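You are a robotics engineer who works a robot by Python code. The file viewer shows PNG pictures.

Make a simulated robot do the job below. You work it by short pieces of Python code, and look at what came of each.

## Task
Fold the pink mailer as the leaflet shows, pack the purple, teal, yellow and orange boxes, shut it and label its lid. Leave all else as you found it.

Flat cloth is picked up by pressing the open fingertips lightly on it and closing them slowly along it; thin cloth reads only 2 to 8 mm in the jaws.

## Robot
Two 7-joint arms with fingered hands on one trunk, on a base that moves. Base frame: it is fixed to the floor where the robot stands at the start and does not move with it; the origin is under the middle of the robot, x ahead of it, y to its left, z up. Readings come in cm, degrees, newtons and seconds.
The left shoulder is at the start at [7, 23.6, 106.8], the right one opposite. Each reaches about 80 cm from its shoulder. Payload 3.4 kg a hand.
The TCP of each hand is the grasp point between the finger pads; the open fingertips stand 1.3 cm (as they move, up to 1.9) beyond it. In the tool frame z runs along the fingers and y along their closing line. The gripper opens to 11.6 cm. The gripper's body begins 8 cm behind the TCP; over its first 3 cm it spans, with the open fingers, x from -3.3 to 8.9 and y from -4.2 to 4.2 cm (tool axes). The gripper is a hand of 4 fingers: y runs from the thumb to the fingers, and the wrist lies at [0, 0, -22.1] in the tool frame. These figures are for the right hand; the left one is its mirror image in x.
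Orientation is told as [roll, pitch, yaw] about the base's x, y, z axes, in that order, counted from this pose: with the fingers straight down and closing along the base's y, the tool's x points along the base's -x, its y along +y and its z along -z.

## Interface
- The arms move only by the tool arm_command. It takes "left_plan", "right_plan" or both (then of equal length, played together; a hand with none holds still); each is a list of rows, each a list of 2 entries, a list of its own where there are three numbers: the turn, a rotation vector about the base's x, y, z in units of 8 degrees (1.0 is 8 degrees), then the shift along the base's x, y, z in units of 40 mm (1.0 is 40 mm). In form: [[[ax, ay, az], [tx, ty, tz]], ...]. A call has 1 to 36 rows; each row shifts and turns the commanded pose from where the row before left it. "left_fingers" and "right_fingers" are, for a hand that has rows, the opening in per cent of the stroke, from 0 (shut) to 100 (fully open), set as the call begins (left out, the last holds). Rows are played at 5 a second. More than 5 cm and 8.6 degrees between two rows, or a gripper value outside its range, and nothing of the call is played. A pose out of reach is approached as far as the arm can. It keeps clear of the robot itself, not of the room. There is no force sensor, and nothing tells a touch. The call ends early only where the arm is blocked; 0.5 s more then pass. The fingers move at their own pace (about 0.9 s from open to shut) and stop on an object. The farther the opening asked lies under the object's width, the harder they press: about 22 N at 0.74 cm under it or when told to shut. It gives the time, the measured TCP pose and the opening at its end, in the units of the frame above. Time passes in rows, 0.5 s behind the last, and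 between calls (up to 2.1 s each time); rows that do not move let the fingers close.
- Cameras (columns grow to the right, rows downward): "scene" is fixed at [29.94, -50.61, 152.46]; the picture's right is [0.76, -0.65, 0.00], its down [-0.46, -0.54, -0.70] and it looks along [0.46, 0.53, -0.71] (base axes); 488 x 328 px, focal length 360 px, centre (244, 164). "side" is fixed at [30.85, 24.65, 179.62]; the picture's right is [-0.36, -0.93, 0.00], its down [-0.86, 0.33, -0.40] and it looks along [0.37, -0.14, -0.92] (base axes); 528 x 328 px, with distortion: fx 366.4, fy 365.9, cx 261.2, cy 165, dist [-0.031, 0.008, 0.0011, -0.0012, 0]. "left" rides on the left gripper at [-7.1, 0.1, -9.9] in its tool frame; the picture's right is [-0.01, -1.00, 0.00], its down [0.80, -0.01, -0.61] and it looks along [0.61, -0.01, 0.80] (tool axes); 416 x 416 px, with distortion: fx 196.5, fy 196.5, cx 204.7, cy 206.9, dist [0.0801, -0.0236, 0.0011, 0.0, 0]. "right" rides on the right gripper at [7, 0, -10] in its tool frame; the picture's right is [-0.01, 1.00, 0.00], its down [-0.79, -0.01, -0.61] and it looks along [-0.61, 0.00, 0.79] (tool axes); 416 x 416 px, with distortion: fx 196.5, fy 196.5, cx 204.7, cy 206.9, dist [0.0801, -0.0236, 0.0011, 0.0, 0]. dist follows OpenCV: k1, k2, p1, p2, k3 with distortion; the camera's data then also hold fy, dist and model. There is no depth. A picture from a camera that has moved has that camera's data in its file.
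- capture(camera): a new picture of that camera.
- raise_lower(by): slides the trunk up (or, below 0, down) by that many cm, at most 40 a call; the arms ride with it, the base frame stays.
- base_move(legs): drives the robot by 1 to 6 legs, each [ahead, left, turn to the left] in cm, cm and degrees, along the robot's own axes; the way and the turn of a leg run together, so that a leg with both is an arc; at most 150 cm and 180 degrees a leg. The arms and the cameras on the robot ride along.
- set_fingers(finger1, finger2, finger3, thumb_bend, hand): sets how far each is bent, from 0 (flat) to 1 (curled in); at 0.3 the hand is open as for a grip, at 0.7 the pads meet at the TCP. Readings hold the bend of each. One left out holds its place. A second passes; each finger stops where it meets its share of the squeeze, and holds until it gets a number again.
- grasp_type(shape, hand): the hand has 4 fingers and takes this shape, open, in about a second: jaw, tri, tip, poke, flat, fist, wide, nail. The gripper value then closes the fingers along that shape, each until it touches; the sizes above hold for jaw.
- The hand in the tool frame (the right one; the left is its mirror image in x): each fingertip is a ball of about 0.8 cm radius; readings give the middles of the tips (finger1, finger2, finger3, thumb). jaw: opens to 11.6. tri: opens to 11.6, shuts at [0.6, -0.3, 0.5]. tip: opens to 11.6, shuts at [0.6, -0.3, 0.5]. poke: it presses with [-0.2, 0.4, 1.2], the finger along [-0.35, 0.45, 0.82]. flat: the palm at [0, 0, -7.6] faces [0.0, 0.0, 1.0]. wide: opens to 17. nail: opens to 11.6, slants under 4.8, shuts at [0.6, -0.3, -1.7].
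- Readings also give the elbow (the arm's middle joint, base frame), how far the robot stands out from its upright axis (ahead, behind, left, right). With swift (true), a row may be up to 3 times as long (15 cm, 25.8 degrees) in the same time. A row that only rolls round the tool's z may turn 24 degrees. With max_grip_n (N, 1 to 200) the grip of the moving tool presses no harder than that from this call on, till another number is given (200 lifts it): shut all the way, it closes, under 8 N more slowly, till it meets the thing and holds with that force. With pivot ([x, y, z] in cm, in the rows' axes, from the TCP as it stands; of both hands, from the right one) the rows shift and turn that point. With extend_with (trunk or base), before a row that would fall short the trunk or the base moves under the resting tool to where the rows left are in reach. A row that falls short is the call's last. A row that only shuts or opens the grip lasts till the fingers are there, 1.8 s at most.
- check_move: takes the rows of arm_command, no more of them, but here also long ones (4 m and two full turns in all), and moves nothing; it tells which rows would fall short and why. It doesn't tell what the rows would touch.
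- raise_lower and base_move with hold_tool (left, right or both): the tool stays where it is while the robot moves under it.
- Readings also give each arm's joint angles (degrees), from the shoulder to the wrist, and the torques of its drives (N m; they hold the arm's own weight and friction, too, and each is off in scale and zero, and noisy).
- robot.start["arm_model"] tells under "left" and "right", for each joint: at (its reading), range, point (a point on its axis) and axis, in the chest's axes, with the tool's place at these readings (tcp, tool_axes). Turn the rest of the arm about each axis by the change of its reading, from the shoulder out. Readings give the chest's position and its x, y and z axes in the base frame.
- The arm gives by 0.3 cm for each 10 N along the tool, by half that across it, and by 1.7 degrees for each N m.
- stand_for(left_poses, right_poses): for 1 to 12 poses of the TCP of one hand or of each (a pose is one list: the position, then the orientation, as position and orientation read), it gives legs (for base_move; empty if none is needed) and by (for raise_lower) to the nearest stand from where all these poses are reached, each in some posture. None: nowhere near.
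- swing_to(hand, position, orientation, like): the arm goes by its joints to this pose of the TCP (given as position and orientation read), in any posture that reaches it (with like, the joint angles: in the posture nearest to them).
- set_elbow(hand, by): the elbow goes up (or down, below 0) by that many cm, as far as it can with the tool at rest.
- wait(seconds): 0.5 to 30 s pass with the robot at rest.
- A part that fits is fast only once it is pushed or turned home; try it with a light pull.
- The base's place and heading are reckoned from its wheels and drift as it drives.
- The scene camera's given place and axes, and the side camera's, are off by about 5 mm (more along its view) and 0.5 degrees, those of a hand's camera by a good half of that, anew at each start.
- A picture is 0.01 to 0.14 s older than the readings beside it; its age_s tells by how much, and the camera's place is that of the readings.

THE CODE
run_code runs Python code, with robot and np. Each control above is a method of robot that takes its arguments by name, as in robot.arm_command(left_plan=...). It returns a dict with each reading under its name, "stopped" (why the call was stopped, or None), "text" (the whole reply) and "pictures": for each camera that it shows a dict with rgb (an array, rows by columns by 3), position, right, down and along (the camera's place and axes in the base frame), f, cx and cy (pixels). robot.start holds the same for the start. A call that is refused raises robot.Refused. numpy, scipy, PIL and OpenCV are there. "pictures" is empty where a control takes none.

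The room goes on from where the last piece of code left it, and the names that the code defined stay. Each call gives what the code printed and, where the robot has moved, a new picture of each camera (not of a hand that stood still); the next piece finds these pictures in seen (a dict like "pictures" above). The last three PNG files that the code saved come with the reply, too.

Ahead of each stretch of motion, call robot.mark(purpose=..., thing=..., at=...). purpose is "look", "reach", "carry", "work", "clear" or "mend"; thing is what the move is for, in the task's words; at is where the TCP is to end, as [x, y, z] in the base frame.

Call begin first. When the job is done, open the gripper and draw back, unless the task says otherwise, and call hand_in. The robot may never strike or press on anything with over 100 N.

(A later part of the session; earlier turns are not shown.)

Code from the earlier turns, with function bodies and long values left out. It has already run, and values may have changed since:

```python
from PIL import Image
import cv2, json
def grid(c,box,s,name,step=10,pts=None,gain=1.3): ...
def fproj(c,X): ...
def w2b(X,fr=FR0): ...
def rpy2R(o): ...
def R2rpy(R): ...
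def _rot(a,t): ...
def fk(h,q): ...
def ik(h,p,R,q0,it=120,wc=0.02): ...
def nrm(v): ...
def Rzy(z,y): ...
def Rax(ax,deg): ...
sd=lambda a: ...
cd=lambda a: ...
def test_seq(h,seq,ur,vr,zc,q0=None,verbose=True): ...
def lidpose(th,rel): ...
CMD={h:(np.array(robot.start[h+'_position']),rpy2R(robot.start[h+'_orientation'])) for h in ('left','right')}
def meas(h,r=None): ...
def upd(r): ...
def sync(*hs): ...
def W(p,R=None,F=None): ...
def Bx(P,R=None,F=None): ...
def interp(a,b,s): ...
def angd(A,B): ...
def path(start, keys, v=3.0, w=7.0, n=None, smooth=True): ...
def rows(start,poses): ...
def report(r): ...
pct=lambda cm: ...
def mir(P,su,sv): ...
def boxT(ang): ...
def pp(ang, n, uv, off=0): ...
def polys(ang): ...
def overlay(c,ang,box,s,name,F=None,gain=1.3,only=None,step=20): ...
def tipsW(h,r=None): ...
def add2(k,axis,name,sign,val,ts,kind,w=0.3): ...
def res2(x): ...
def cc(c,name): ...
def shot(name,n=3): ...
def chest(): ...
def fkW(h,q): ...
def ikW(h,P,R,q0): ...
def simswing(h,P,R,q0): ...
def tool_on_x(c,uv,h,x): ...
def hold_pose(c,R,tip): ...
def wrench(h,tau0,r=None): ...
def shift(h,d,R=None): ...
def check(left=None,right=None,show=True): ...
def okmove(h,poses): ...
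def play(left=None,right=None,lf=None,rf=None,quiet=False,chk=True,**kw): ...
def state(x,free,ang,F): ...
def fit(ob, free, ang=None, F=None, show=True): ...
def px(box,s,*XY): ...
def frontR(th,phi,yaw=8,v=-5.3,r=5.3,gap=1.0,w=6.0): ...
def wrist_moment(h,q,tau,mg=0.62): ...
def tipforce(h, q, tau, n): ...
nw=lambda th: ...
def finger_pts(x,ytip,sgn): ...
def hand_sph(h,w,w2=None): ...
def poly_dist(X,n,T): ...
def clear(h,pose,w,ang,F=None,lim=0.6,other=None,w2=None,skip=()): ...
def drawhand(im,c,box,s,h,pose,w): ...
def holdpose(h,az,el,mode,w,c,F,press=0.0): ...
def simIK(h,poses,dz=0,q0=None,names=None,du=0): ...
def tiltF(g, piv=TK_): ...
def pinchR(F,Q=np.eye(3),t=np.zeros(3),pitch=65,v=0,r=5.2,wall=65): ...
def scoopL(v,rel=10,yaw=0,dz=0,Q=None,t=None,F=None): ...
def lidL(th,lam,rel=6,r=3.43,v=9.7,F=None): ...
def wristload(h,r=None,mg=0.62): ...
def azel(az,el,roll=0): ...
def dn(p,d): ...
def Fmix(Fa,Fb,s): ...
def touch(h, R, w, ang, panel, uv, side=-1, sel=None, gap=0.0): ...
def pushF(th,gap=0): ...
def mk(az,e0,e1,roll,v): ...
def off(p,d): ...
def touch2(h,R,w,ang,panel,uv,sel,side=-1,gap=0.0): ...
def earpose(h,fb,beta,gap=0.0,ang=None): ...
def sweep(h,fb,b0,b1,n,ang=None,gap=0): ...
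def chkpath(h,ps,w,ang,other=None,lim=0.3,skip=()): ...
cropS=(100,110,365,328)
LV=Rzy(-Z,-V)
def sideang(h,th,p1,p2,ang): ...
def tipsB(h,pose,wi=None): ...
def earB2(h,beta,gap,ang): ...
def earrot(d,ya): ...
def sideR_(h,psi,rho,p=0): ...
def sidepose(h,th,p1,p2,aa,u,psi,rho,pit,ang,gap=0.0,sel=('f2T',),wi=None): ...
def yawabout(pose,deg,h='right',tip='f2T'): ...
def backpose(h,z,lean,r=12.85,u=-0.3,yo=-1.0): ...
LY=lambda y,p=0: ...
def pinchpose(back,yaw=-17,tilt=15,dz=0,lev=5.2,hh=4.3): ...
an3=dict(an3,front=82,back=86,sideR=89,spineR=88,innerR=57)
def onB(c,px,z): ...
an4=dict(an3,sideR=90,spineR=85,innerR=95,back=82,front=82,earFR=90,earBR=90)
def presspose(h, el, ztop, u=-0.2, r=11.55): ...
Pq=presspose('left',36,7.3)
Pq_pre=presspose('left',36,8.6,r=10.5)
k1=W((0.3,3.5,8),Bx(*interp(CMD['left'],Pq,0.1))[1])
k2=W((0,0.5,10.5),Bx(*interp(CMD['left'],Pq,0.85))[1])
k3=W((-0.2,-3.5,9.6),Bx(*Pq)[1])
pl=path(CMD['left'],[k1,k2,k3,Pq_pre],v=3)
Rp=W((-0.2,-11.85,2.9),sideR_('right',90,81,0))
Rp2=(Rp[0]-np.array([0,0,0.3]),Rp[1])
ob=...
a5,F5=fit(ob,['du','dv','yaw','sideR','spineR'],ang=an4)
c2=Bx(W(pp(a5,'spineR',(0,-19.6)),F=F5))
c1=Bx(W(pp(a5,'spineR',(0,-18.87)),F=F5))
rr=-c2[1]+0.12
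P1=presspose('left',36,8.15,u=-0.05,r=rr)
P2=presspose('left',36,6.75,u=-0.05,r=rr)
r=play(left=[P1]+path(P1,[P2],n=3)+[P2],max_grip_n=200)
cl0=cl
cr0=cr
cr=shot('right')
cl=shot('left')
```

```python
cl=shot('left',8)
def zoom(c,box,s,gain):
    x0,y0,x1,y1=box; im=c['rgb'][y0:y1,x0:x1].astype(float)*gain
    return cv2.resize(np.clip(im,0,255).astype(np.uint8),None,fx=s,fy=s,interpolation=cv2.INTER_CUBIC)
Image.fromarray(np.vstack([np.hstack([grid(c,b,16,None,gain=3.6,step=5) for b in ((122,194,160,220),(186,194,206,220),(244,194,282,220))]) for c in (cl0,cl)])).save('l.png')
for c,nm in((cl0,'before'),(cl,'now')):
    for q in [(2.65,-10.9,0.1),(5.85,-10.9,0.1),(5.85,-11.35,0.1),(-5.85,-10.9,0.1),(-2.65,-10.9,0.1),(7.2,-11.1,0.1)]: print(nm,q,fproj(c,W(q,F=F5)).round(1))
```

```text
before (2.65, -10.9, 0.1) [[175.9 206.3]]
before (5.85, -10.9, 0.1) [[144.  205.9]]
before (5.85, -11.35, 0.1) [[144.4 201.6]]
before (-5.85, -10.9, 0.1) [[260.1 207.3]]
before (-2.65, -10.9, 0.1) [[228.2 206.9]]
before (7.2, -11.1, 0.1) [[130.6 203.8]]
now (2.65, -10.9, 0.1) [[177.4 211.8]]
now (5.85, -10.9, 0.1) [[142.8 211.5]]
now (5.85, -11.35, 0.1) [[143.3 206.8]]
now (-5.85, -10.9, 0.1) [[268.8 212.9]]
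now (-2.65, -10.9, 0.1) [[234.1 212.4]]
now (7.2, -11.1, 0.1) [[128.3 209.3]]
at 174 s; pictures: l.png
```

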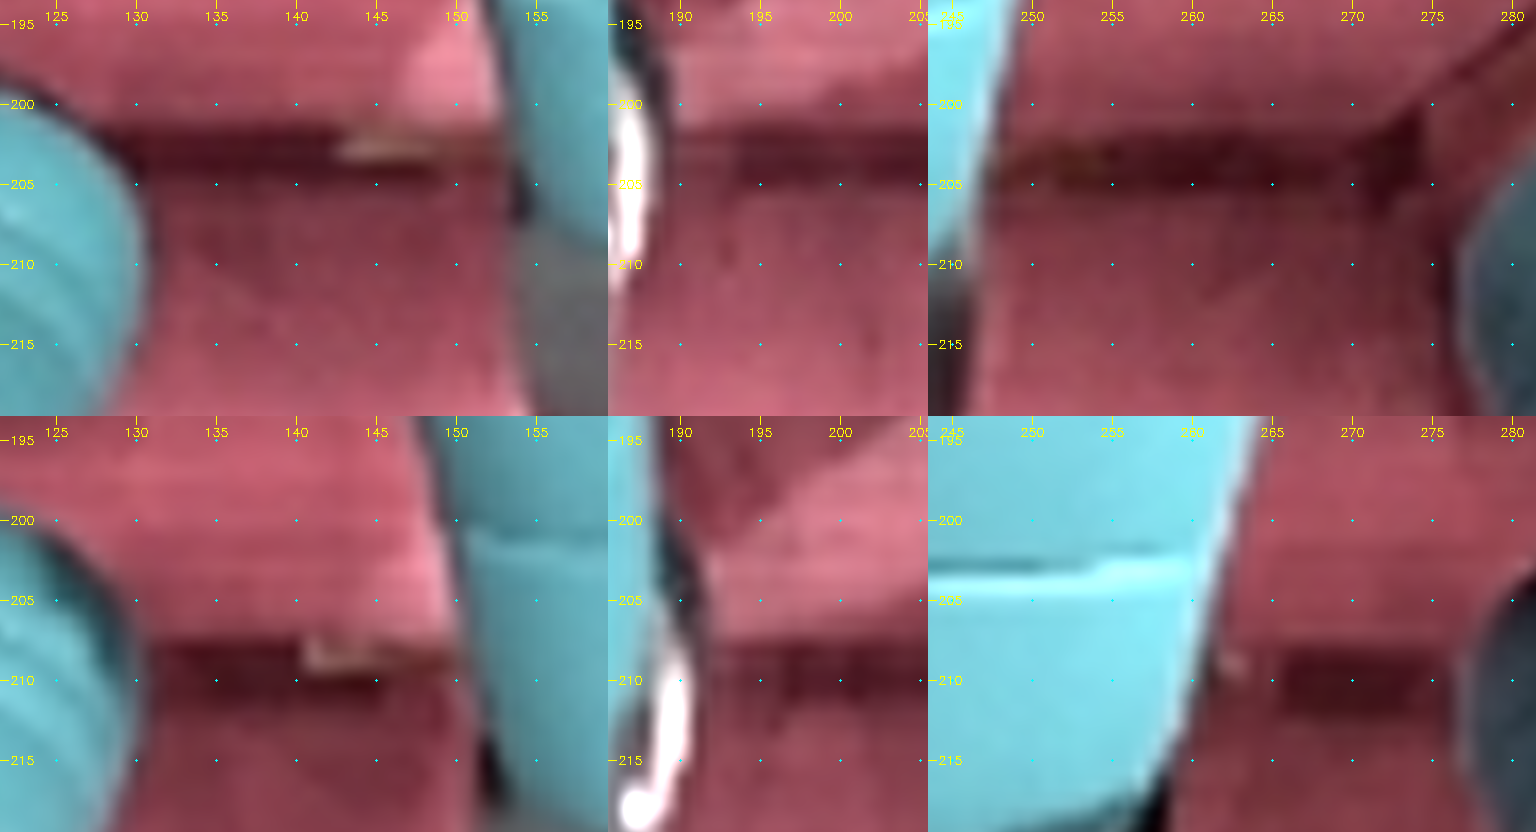

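```python
P3=presspose('left',36,6.25,u=-0.05,r=rr)
r=play(left=[P3,P3]); print(r['left_fingertips'],wristload('left',mg=0.85))
cl1=shot('left',5); cr1=shot('right')
Rc=W((-0.2,-11.55,2.7),sideR_('right',90,81,0))
r=play(right=[CMD['right'],Rc,Rc],rf=pct(2.6),max_grip_n=200); print(r['right_fingertips'],wristload('left',mg=0.85))
cl=shot('left',5); cr=shot('right')
Image.fromarray(np.vstack([grid(c,(100,150,310,225),7,None,gain=3.4,step=20) for c in (cl1,cl)])).save('l.png')
Image.fromarray(np.hstack([grid(c,(170,0,320,310),4,None,gain=2.4,step=20) for c in (cr1,cr)])).save('r.png')
```

```text
t 174.6 stopped None
left box [-0.04 -9.99  6.42] z [ 0.01 -0.82 -0.57] y [1.   0.   0.01] err [ 0.01 -0.23  0.61] 1.1 open 9.98 q [ 13.  15. -46.  95.  50. -45.  52.] elb [-14.  35.  20.] tau [1.76, 5.57, -1.12, -1.64, -1.42, -3.04, 0.07]
right box [ -0.04 -12.02   2.59] z [-0.    0.15 -0.99] y [0.01 0.99 0.15] err [ 0.16 -0.17 -0.01] 0.6 open 0.81 q [  86.   31. -125.   92.  -87.   48.  131.] elb [-19. -31.  43.] tau [13.51, -1.2, 5.74, 0.86, 0.4, 0.19, -0.02]
[[-1.9, 5.83, 0.42], [1.86, 5.81, 0.51], [1.86, -5.8, 0.47], [-2.0, -5.91, 0.4]] ('lateral force on hand', array([  0.9, -11.1,  15.9]), 'roll moment', array([ 0.  , -0.06, -0.04]))
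t 176.5 stopped None
left box [ -0.07 -10.     6.45] z [ 0.   -0.82 -0.57] y [1. 0. 0.] err [-0.02 -0.24  0.64] 1.0 open 9.94 q [ 13.  15. -46.  95.  50. -45.  52.] elb [-14.  35.  20.] tau [1.37, 5.76, -0.45, -2.31, -1.86, -3.07, -0.2]
right box [ -0.16 -11.59   2.62] z [-0.    0.15 -0.99] y [0.01 0.99 0.15] err [ 0.04 -0.04 -0.08] 0.6 open 2.69 q [  86.   30. -125.   92.  -87.   48.  132.] elb [-19. -31.  43.] tau [17.64, 1.02, 7.12, -0.08, 0.01, 0.13, -0.01]
[[1.87, 1.99, 0.53], [-1.86, 2.18, 0.41], [-1.89, -2.1, 0.33], [1.73, -2.13, 0.4]] ('lateral force on hand', array([ -0.2, -11.6,  16.7]), 'roll moment', array([-0.  ,  0.16,  0.11]))
at 177 s; pictures: scene, right, side, l.png, r.png
```

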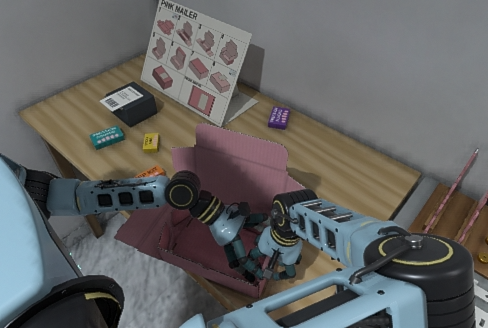

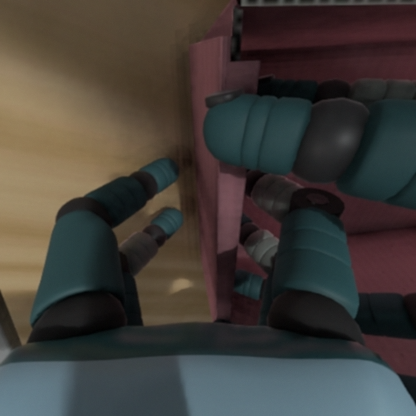

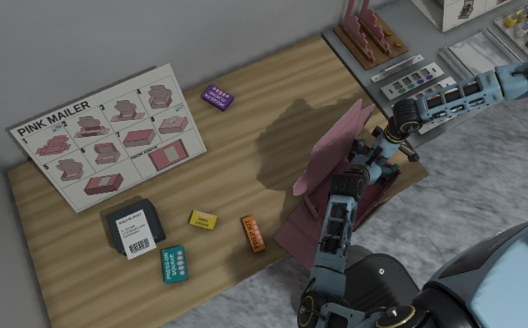

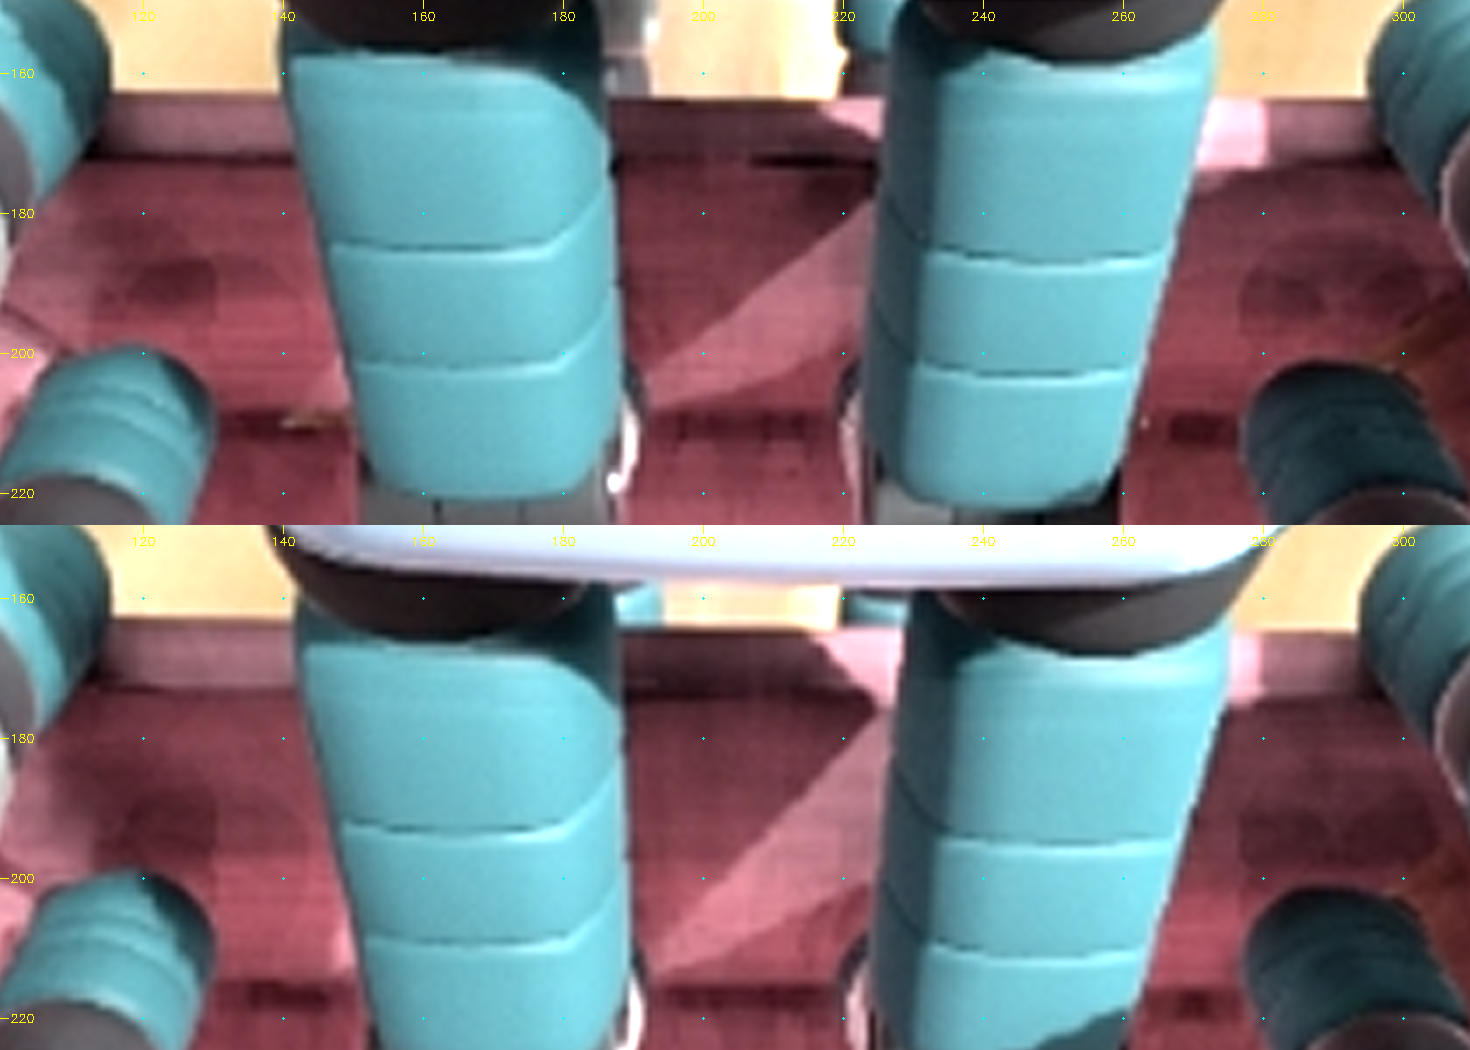

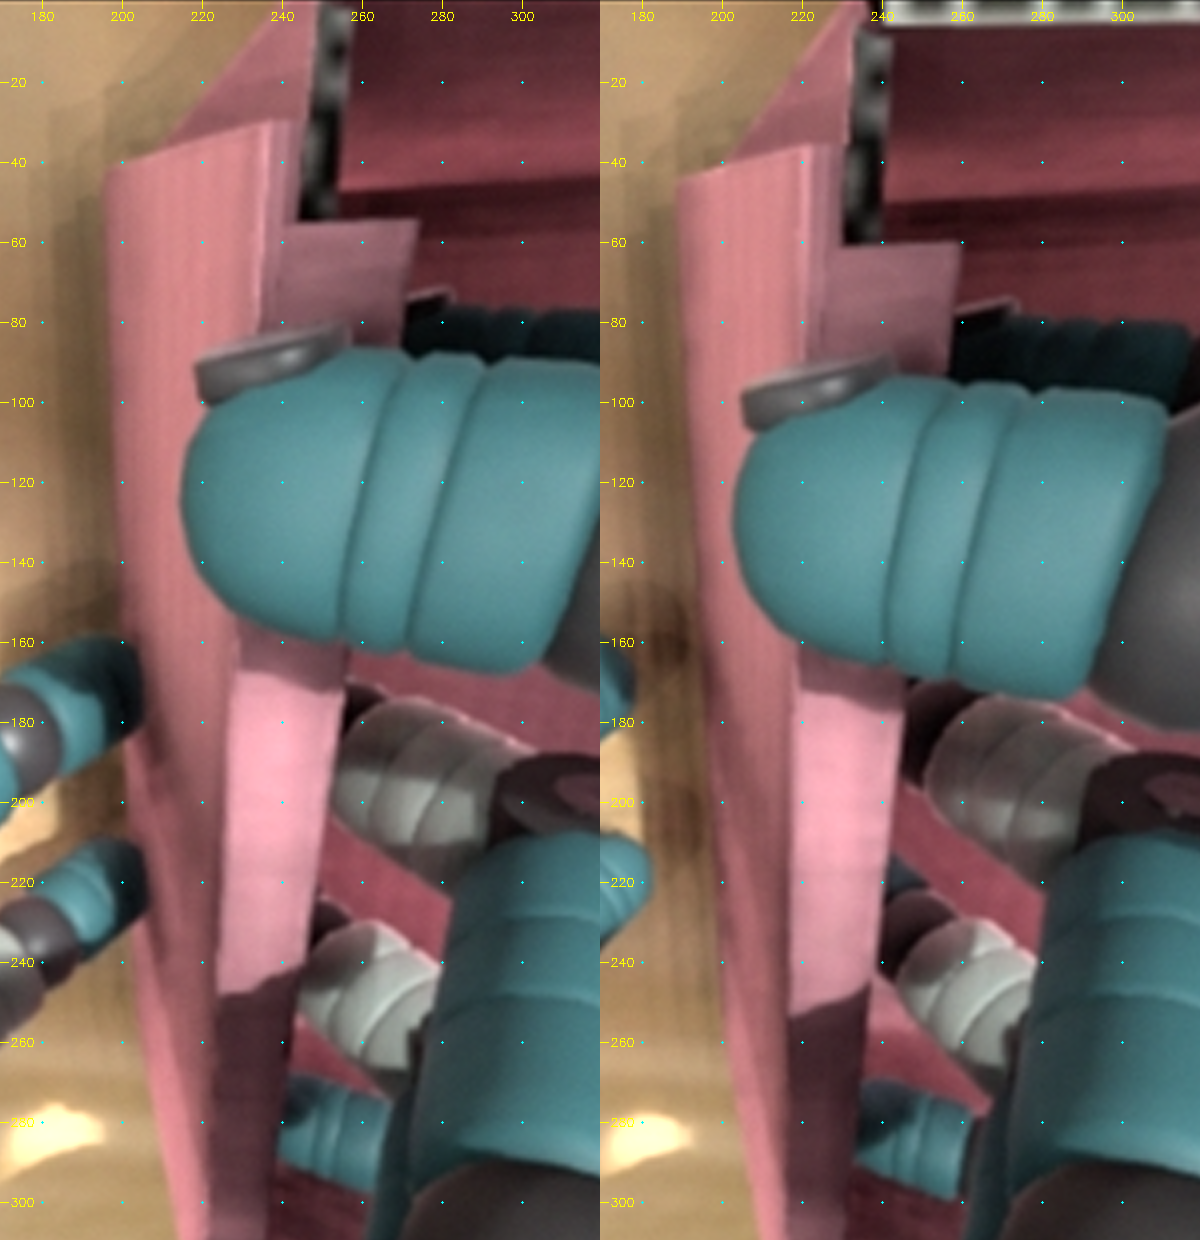

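```python
rr2=rr-0.7
Q1=presspose('left',36,7.75,u=-0.05,r=rr2+0.3); Q2=presspose('left',36,7.5,u=-0.05,r=rr2); Q3=presspose('left',36,6.0,u=-0.05,r=rr2)
Rp=W((-0.1,-11.9,2.6),sideR_('right',90,81,0))
robot.mark(purpose='work',thing='pink mailer: press the right wall top down',at=list(Q3[0]))
r=play(left=[Q1,Q2],right=[CMD['right'],Rp,Rp,Rp],rf=0,quiet=True); print(r['right_fingertips'])
r=play(left=path(Q2,[Q3],n=3)+[Q3],right=[Rp],max_grip_n=9); print(r['right_fingertips'],r['left_fingertips'],wristload('left',mg=0.85))
S,N=hand_sph('left',10); m=meas('left'); print(Bx(m[0]+S[N=='f1T'][:,:3]@m[1].T))
cl2=shot('left',5); cr2=shot('right')
Image.fromarray(np.vstack([grid(c,(100,150,310,225),7,None,gain=3.4,step=20) for c in (cl1,cl2)])).save('l.png')
Image.fromarray(np.hstack([grid(c,(170,0,320,310),4,None,gain=2.4,step=20) for c in (cr1,cr2)])).save('r.png')
```

```text
[[1.87, 1.99, 0.53], [-1.92, 2.09, 0.52], [-1.91, -0.63, 0.44], [1.8, -0.51, 0.37]]
t 179.5 stopped None
left box [ 0.07 -9.05  5.46] z [ 0.   -0.81 -0.59] y [ 1.   -0.    0.01] err [ 0.12  0.01 -0.1 ] 0.4 open 9.99 q [ 12.  16. -46.  94.  50. -45.  51.] elb [-15.  36.  20.] tau [6.21, -4.87, 1.13, 5.64, 0.37, 0.86, 0.17]
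right box [  0.14 -12.05   2.49] z [-0.    0.15 -0.99] y [0.01 0.99 0.15] err [ 0.24 -0.15 -0.11] 0.7 open 0.7 q [  86.   30. -125.   92.  -87.   48.  131.] elb [-19. -31.  43.] tau [16.67, -2.12, 8.81, 0.93, 0.35, -0.32, 0.05]
[[1.88, 1.62, 0.36], [-1.9, 1.68, 0.4], [-1.88, -0.48, 0.29], [1.78, -0.5, 0.27]] [[-1.9, 5.93, 0.42], [1.86, 5.81, 0.51], [1.86, -5.8, 0.47], [-1.85, -5.79, 0.53]] ('lateral force on hand', array([-1.1,  0.5, -0.7]), 'roll moment', array([ 0.  , -0.14, -0.1 ]))
[[  5.86 -10.57   6.75]]
at 180 s; pictures: scene, right, left, side, l.png, r.png
```

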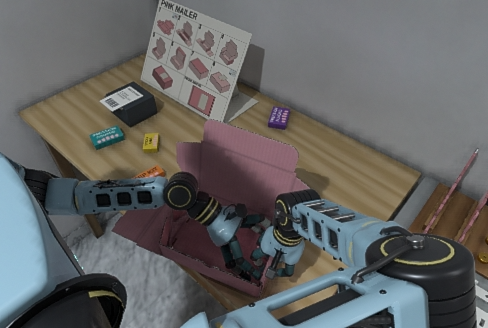

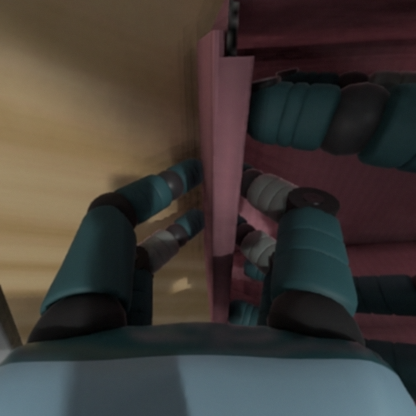

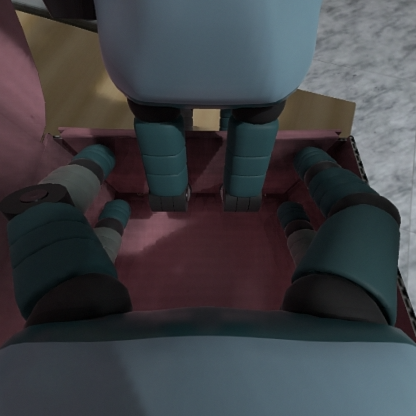

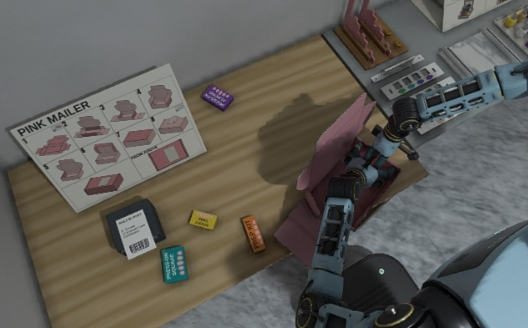

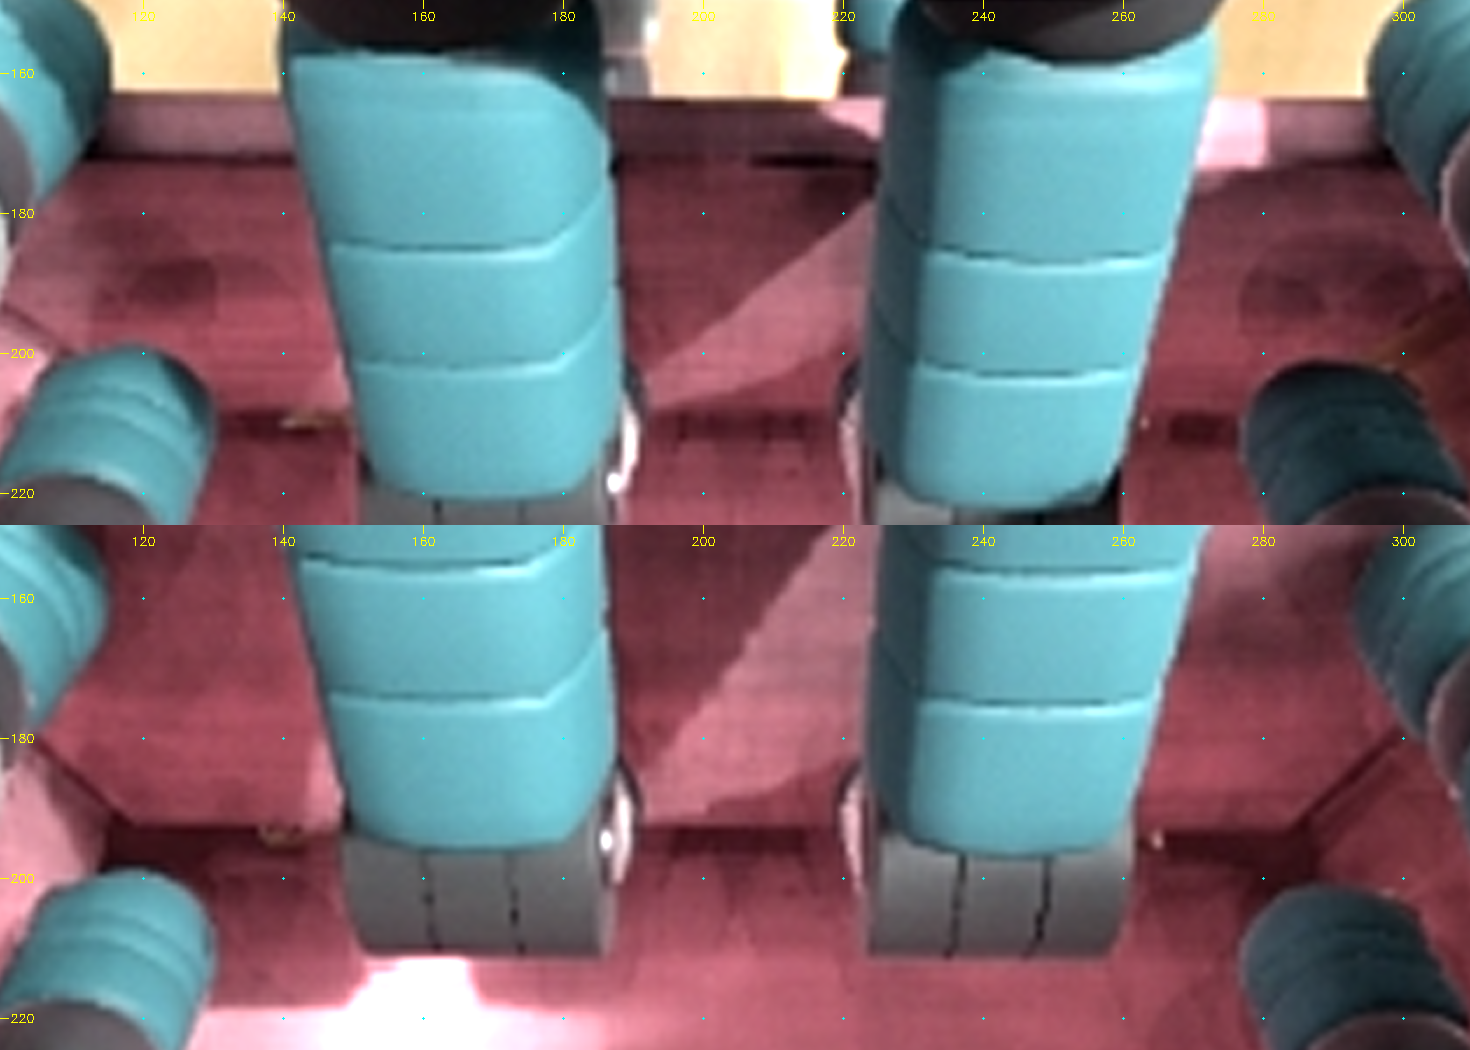

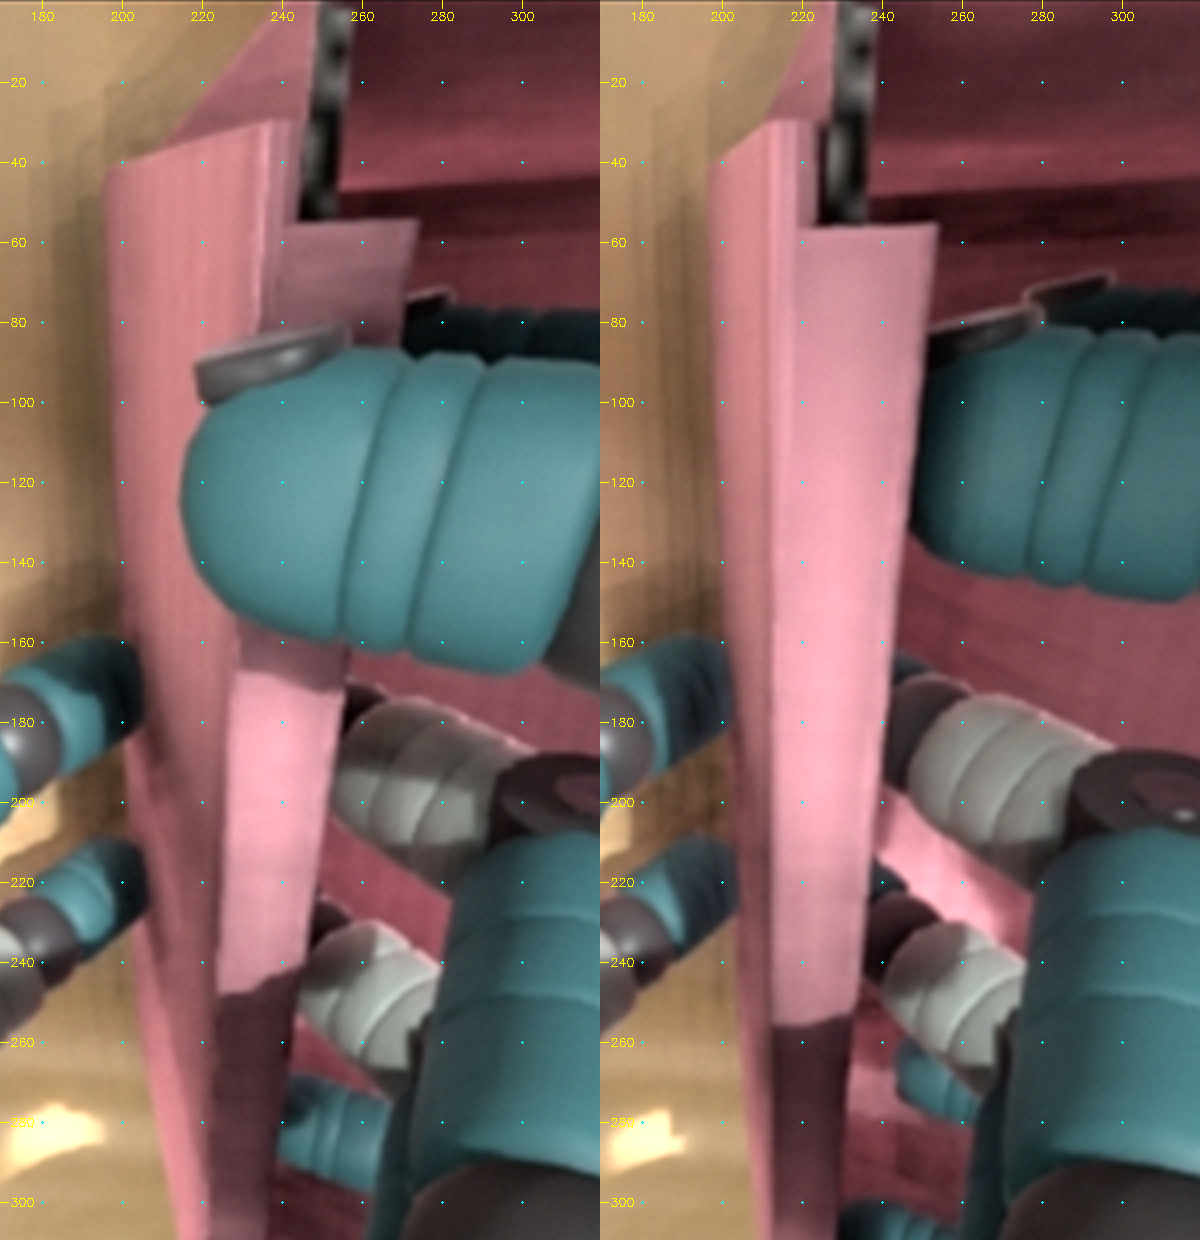

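```python
cl2=shot('left',12)
Image.fromarray(np.vstack([np.hstack([grid(cl2,b,22,None,gain=4.2,step=5) for b in ((118,180,154,206),(256,180,292,206))]),np.hstack([grid(cl1,b,22,None,gain=4.2,step=5) for b in ((122,196,158,222),(252,196,288,222))])])).save('l.png')
for q in [(2.65,-10.97,0.1),(5.85,-10.97,0.1),(5.85,-11.42,0.1),(-5.85,-10.97,0.1),(7.2,-11.1,0.1),(7.2,-11.1,0.6)]: print(q,fproj(cl2,W(q,F=F5)).round(1))
```

```text
(2.65, -10.97, 0.1) [[177.4 196.9]]
(5.85, -10.97, 0.1) [[141.1 196.5]]
(5.85, -11.42, 0.1) [[141.6 191.8]]
(-5.85, -10.97, 0.1) [[273.4 197.7]]
(7.2, -11.1, 0.1) [[125.7 195. ]]
(7.2, -11.1, 0.6) [[123.4 192.9]]
at 180 s; pictures: l.png
```

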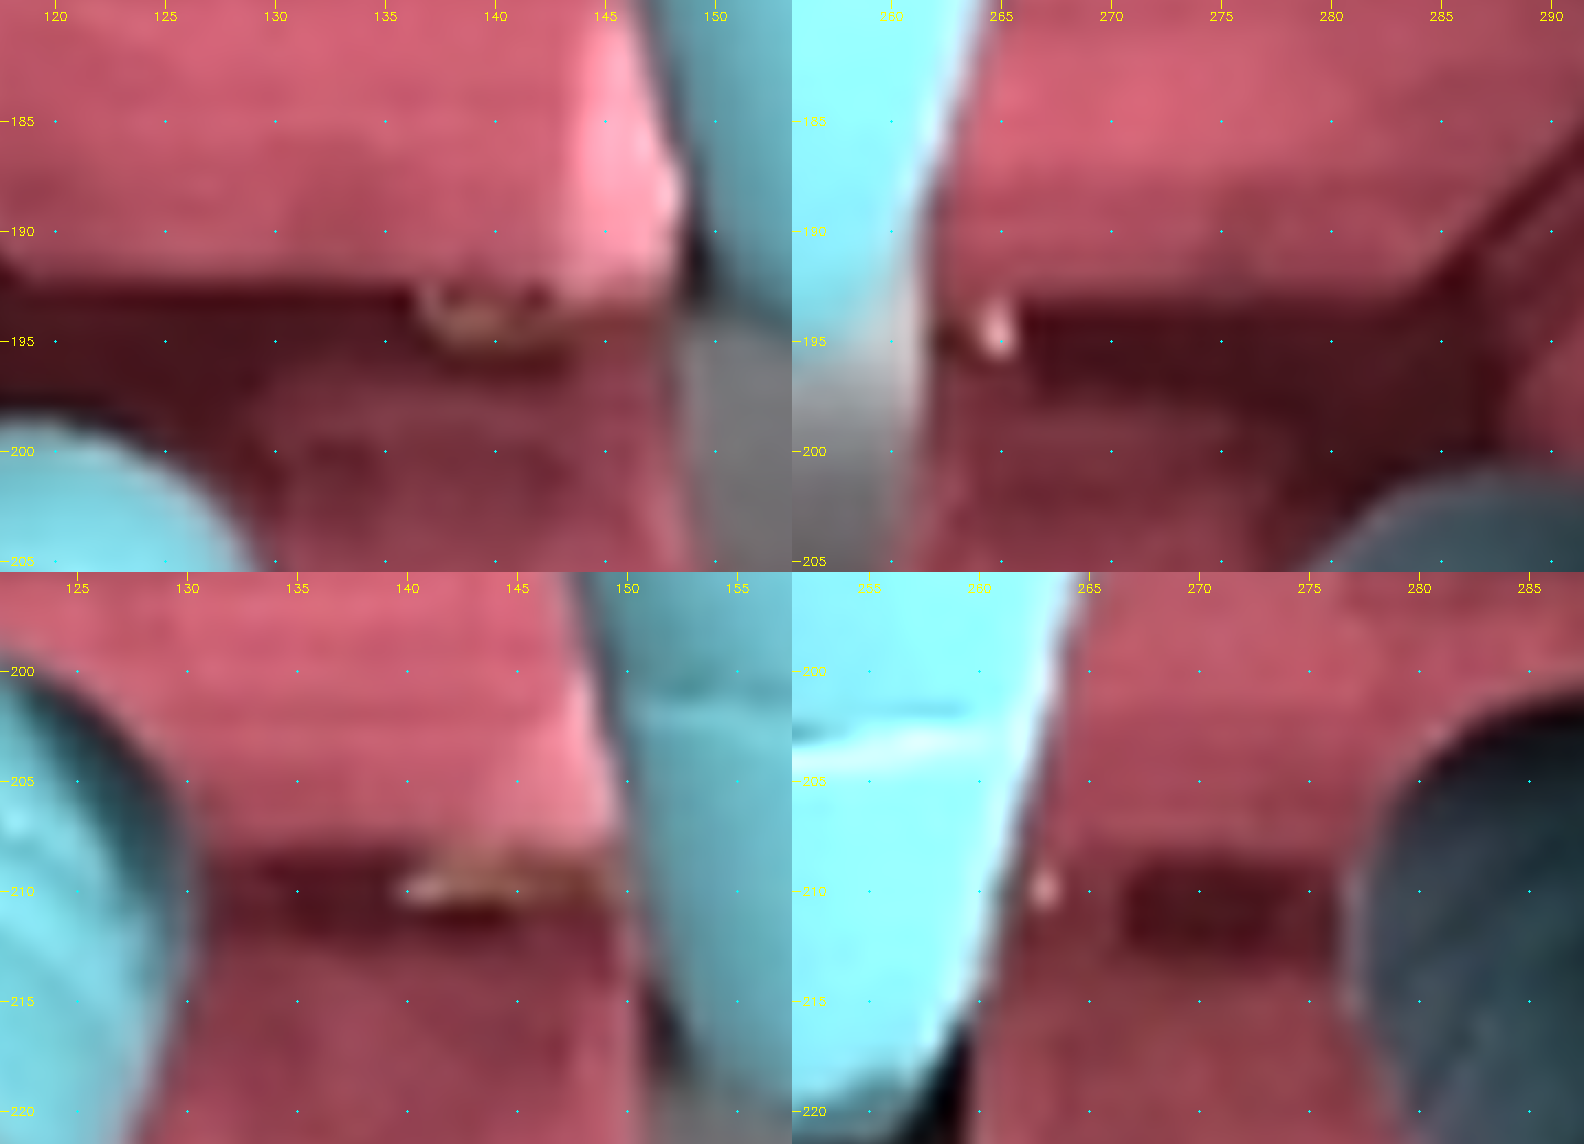

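```python
ims=[]
for b in ((40,112,100,172),(310,112,370,172)):
    ims.append(grid(cl2,b,13,None,gain=2.8,step=10))
Image.fromarray(np.hstack(ims)).save('l.png')
ob=[(cr2,'sideR',(-7.8,-11.92),(197,41)),(cr2,'sideR',((-7.8,-18.87),(7.8,-18.87)),[(217,32),(215.5,160),(214,245)]),(cr2,'base',((-7.7,-11),(-7.7,11)),[(240,47),(320,42)]),(cr2,'sideR',((-7.8,-11.92),(7.8,-11.92)),[(198,100),(200,150)])]
a6,F6=fit(ob,['du','dv','yaw','sideR'],ang=an4)
for sp in (90,75,60):
    a=dict(a6,spineR=sp,innerR=182-sp); print(sp,[fproj(cl2,W(pp(a,'spineR',(u,v),-0.1),F=F6))[0].round(1).tolist() for u in(7.45,-7.45) for v in(-18.87,-19.7)])
print([fproj(cl2,W(pp(a,'sideR',(u,-18.97),o),F=F6))[0].round(1).tolist() for u in(7.8,-7.8) for o in(-0.1,0.1)])
```

```text
{'du': (0.34, 0.09), 'dv': (0.16, 0.06), 'yaw': (-0.52, 0.42), 'sideR': (86.12, 0.35)} res [-0.3  0.9  0.6 -0.3 -0.4  1.7  0.5  0.4  0. ]
90 [[70.5, 128.9], [66.8, 141.2], [339.5, 132.3], [342.8, 144.8]]
75 [[70.6, 128.5], [64.4, 137.7], [339.3, 132.0], [345.3, 141.4]]
60 [[70.8, 128.3], [62.4, 133.5], [339.1, 131.8], [347.3, 137.2]]
[[64.3, 127.2], [63.4, 130.1], [345.7, 130.8], [346.5, 133.7]]
at 180 s; pictures: l.png
```

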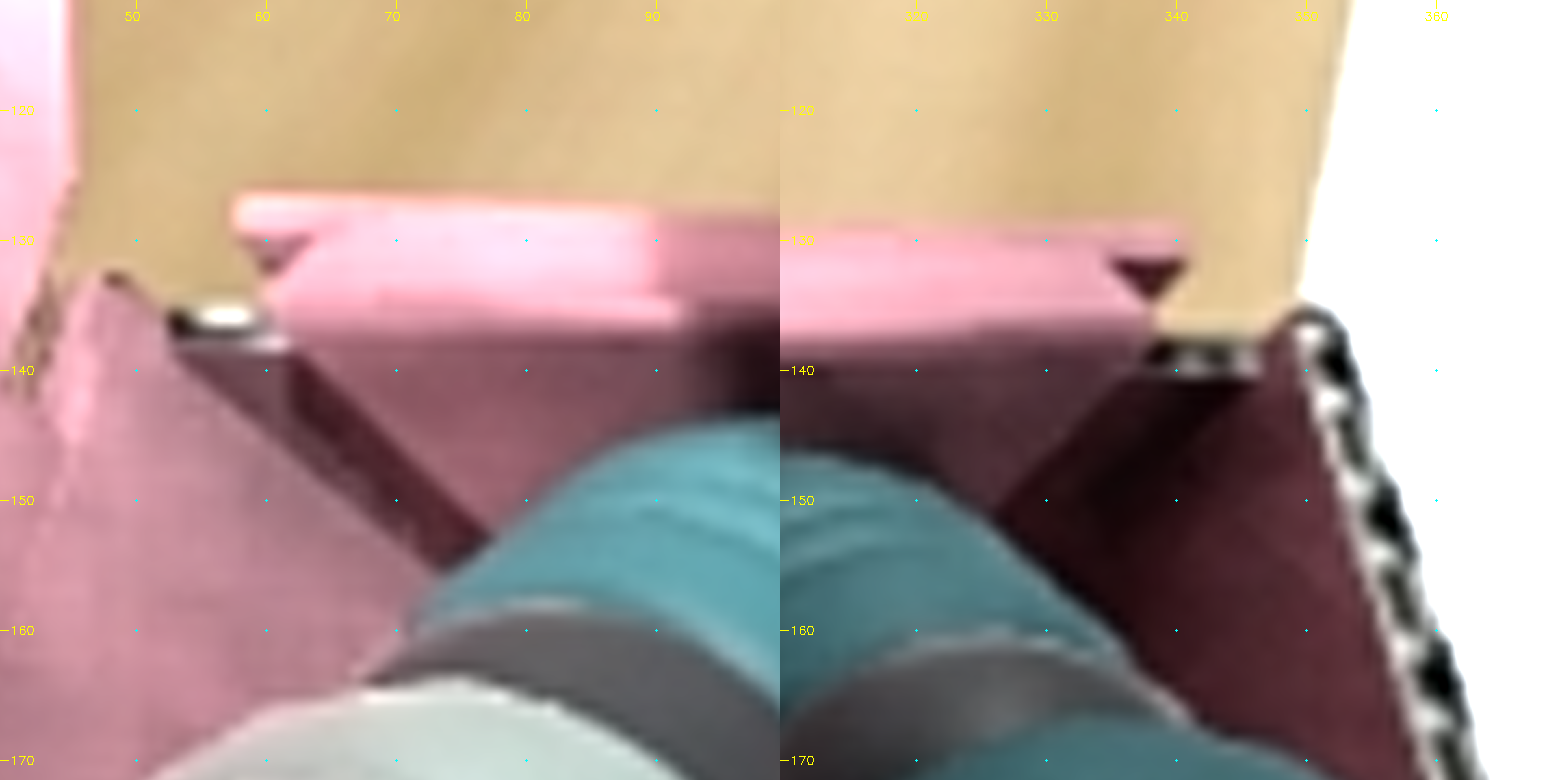

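```python
BF=F6; an4=dict(an4,sideR=87,spineR=70,innerR=112,front=82,back=81)
Pe=W((0,13.2,5.0),LV)
k0=W((0,-6.5,8.0),Bx(*CMD['left'])[1]); k1=W((-0.2,1.0,10.5),Bx(*interp(CMD['left'],Pe,0.3))[1]); k2=W((-0.2,12.5,11.0),Bx(*interp(CMD['left'],Pe,0.92))[1]); k3=W((0,13.2,8.5),LV)
pl=path(CMD['left'],[k0,k1,k2,k3,Pe],v=3,w=8)
for i,p in enumerate(pl): print(i,Bx(p[0]),clear('left',p,4.5 if i>3 else (10 if i<1 else 7),an4,lim=1.0,other=(meas('right'),1.0)))
print(okmove('left',pl), Bx(CMD['right'][0]), Bx(meas('right')[0]))
```

```text
0 [-0.04 -7.09  7.62] {'hand': ('thT', 'f1p', 2.1)}
1 [ 0.04 -5.1   8.68] {'hand': ('f1T', 'f2p', 2.0)}
2 [-0.   -3.15  9.49] {}
3 [-0.1  -1.29 10.09] {}
4 [-0.19  0.45 10.44] {}
5 [-0.22  2.07 10.58] {}
6 [-0.27  3.69 10.68] {}
7 [-0.34  5.29 10.77] {}
8 [-0.4   6.83 10.84] {}
9 [-0.45  8.3  10.9 ] {}
10 [-0.46  9.65 10.95] {}
11 [-0.42 10.86 10.98] {}
12 [-0.32 11.9  11.  ] {}
13 [-0.13 12.76 10.66] {}
14 [ 0.  13.2  7.9] {}
15 [ 0.  13.2  5. ] {}
ok [ -0.33 -12.07   2.6 ] [ -0.09 -12.21   2.49]
at 180 s; pictures: scene, side
```

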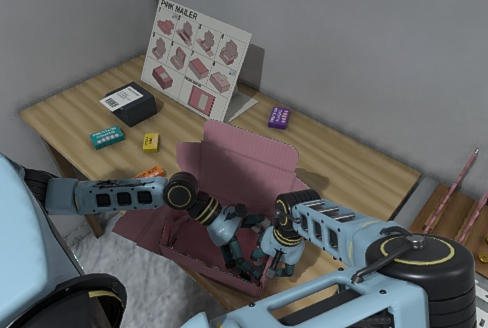

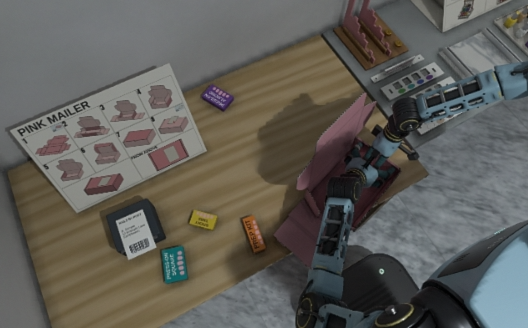

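```python
chkpath('left',pl,10,an4,lim=0.6)
robot.mark(purpose='mend',thing='pink mailer: long walls upright, by the left ears',at=list(Pe[0]))
r=play(left=pl,max_grip_n=200); print(r['right_fingertips'])
cs=shot('scene'); cl=shot('left'); cr=shot('right'); cD=shot('side')
overlay(cs,an4,cropS,4,'s.png'); overlay(cl,an4,(0,0,416,330),3,'l.png',gain=1.6); overlay(cD,an4,(270,90,430,250),6,'d.png',gain=2)
```

```text
t 183.3 stopped None
left box [-0.15 13.2   4.83] z [-0. -0. -1.] y [-0. -1.  0.] err [-0.15  0.   -0.17] 0.3 open 10.06 q [ 36.  41. -68. 114.  48. -91.  -7.] elb [-6. 44. 28.] tau [7.62, 1.21, 3.74, 4.29, 0.1, -0.19, 0.09]
right box [ -0.01 -12.24   2.48] z [-0.    0.15 -0.99] y [0.   0.99 0.15] err [ 0.31 -0.17 -0.12] 0.7 open 0.78 q [  86.   30. -125.   92.  -87.   48.  131.] elb [-19. -31.  43.] tau [16.8, -0.3, 7.68, 0.17, 0.16, -0.02, 0.0]
[[1.87, 1.67, 0.37], [-1.9, 1.68, 0.4], [-1.88, -0.48, 0.29], [1.74, -0.38, 0.3]]
at 183 s; pictures: scene, left, side, s.png, l.png, d.png
```

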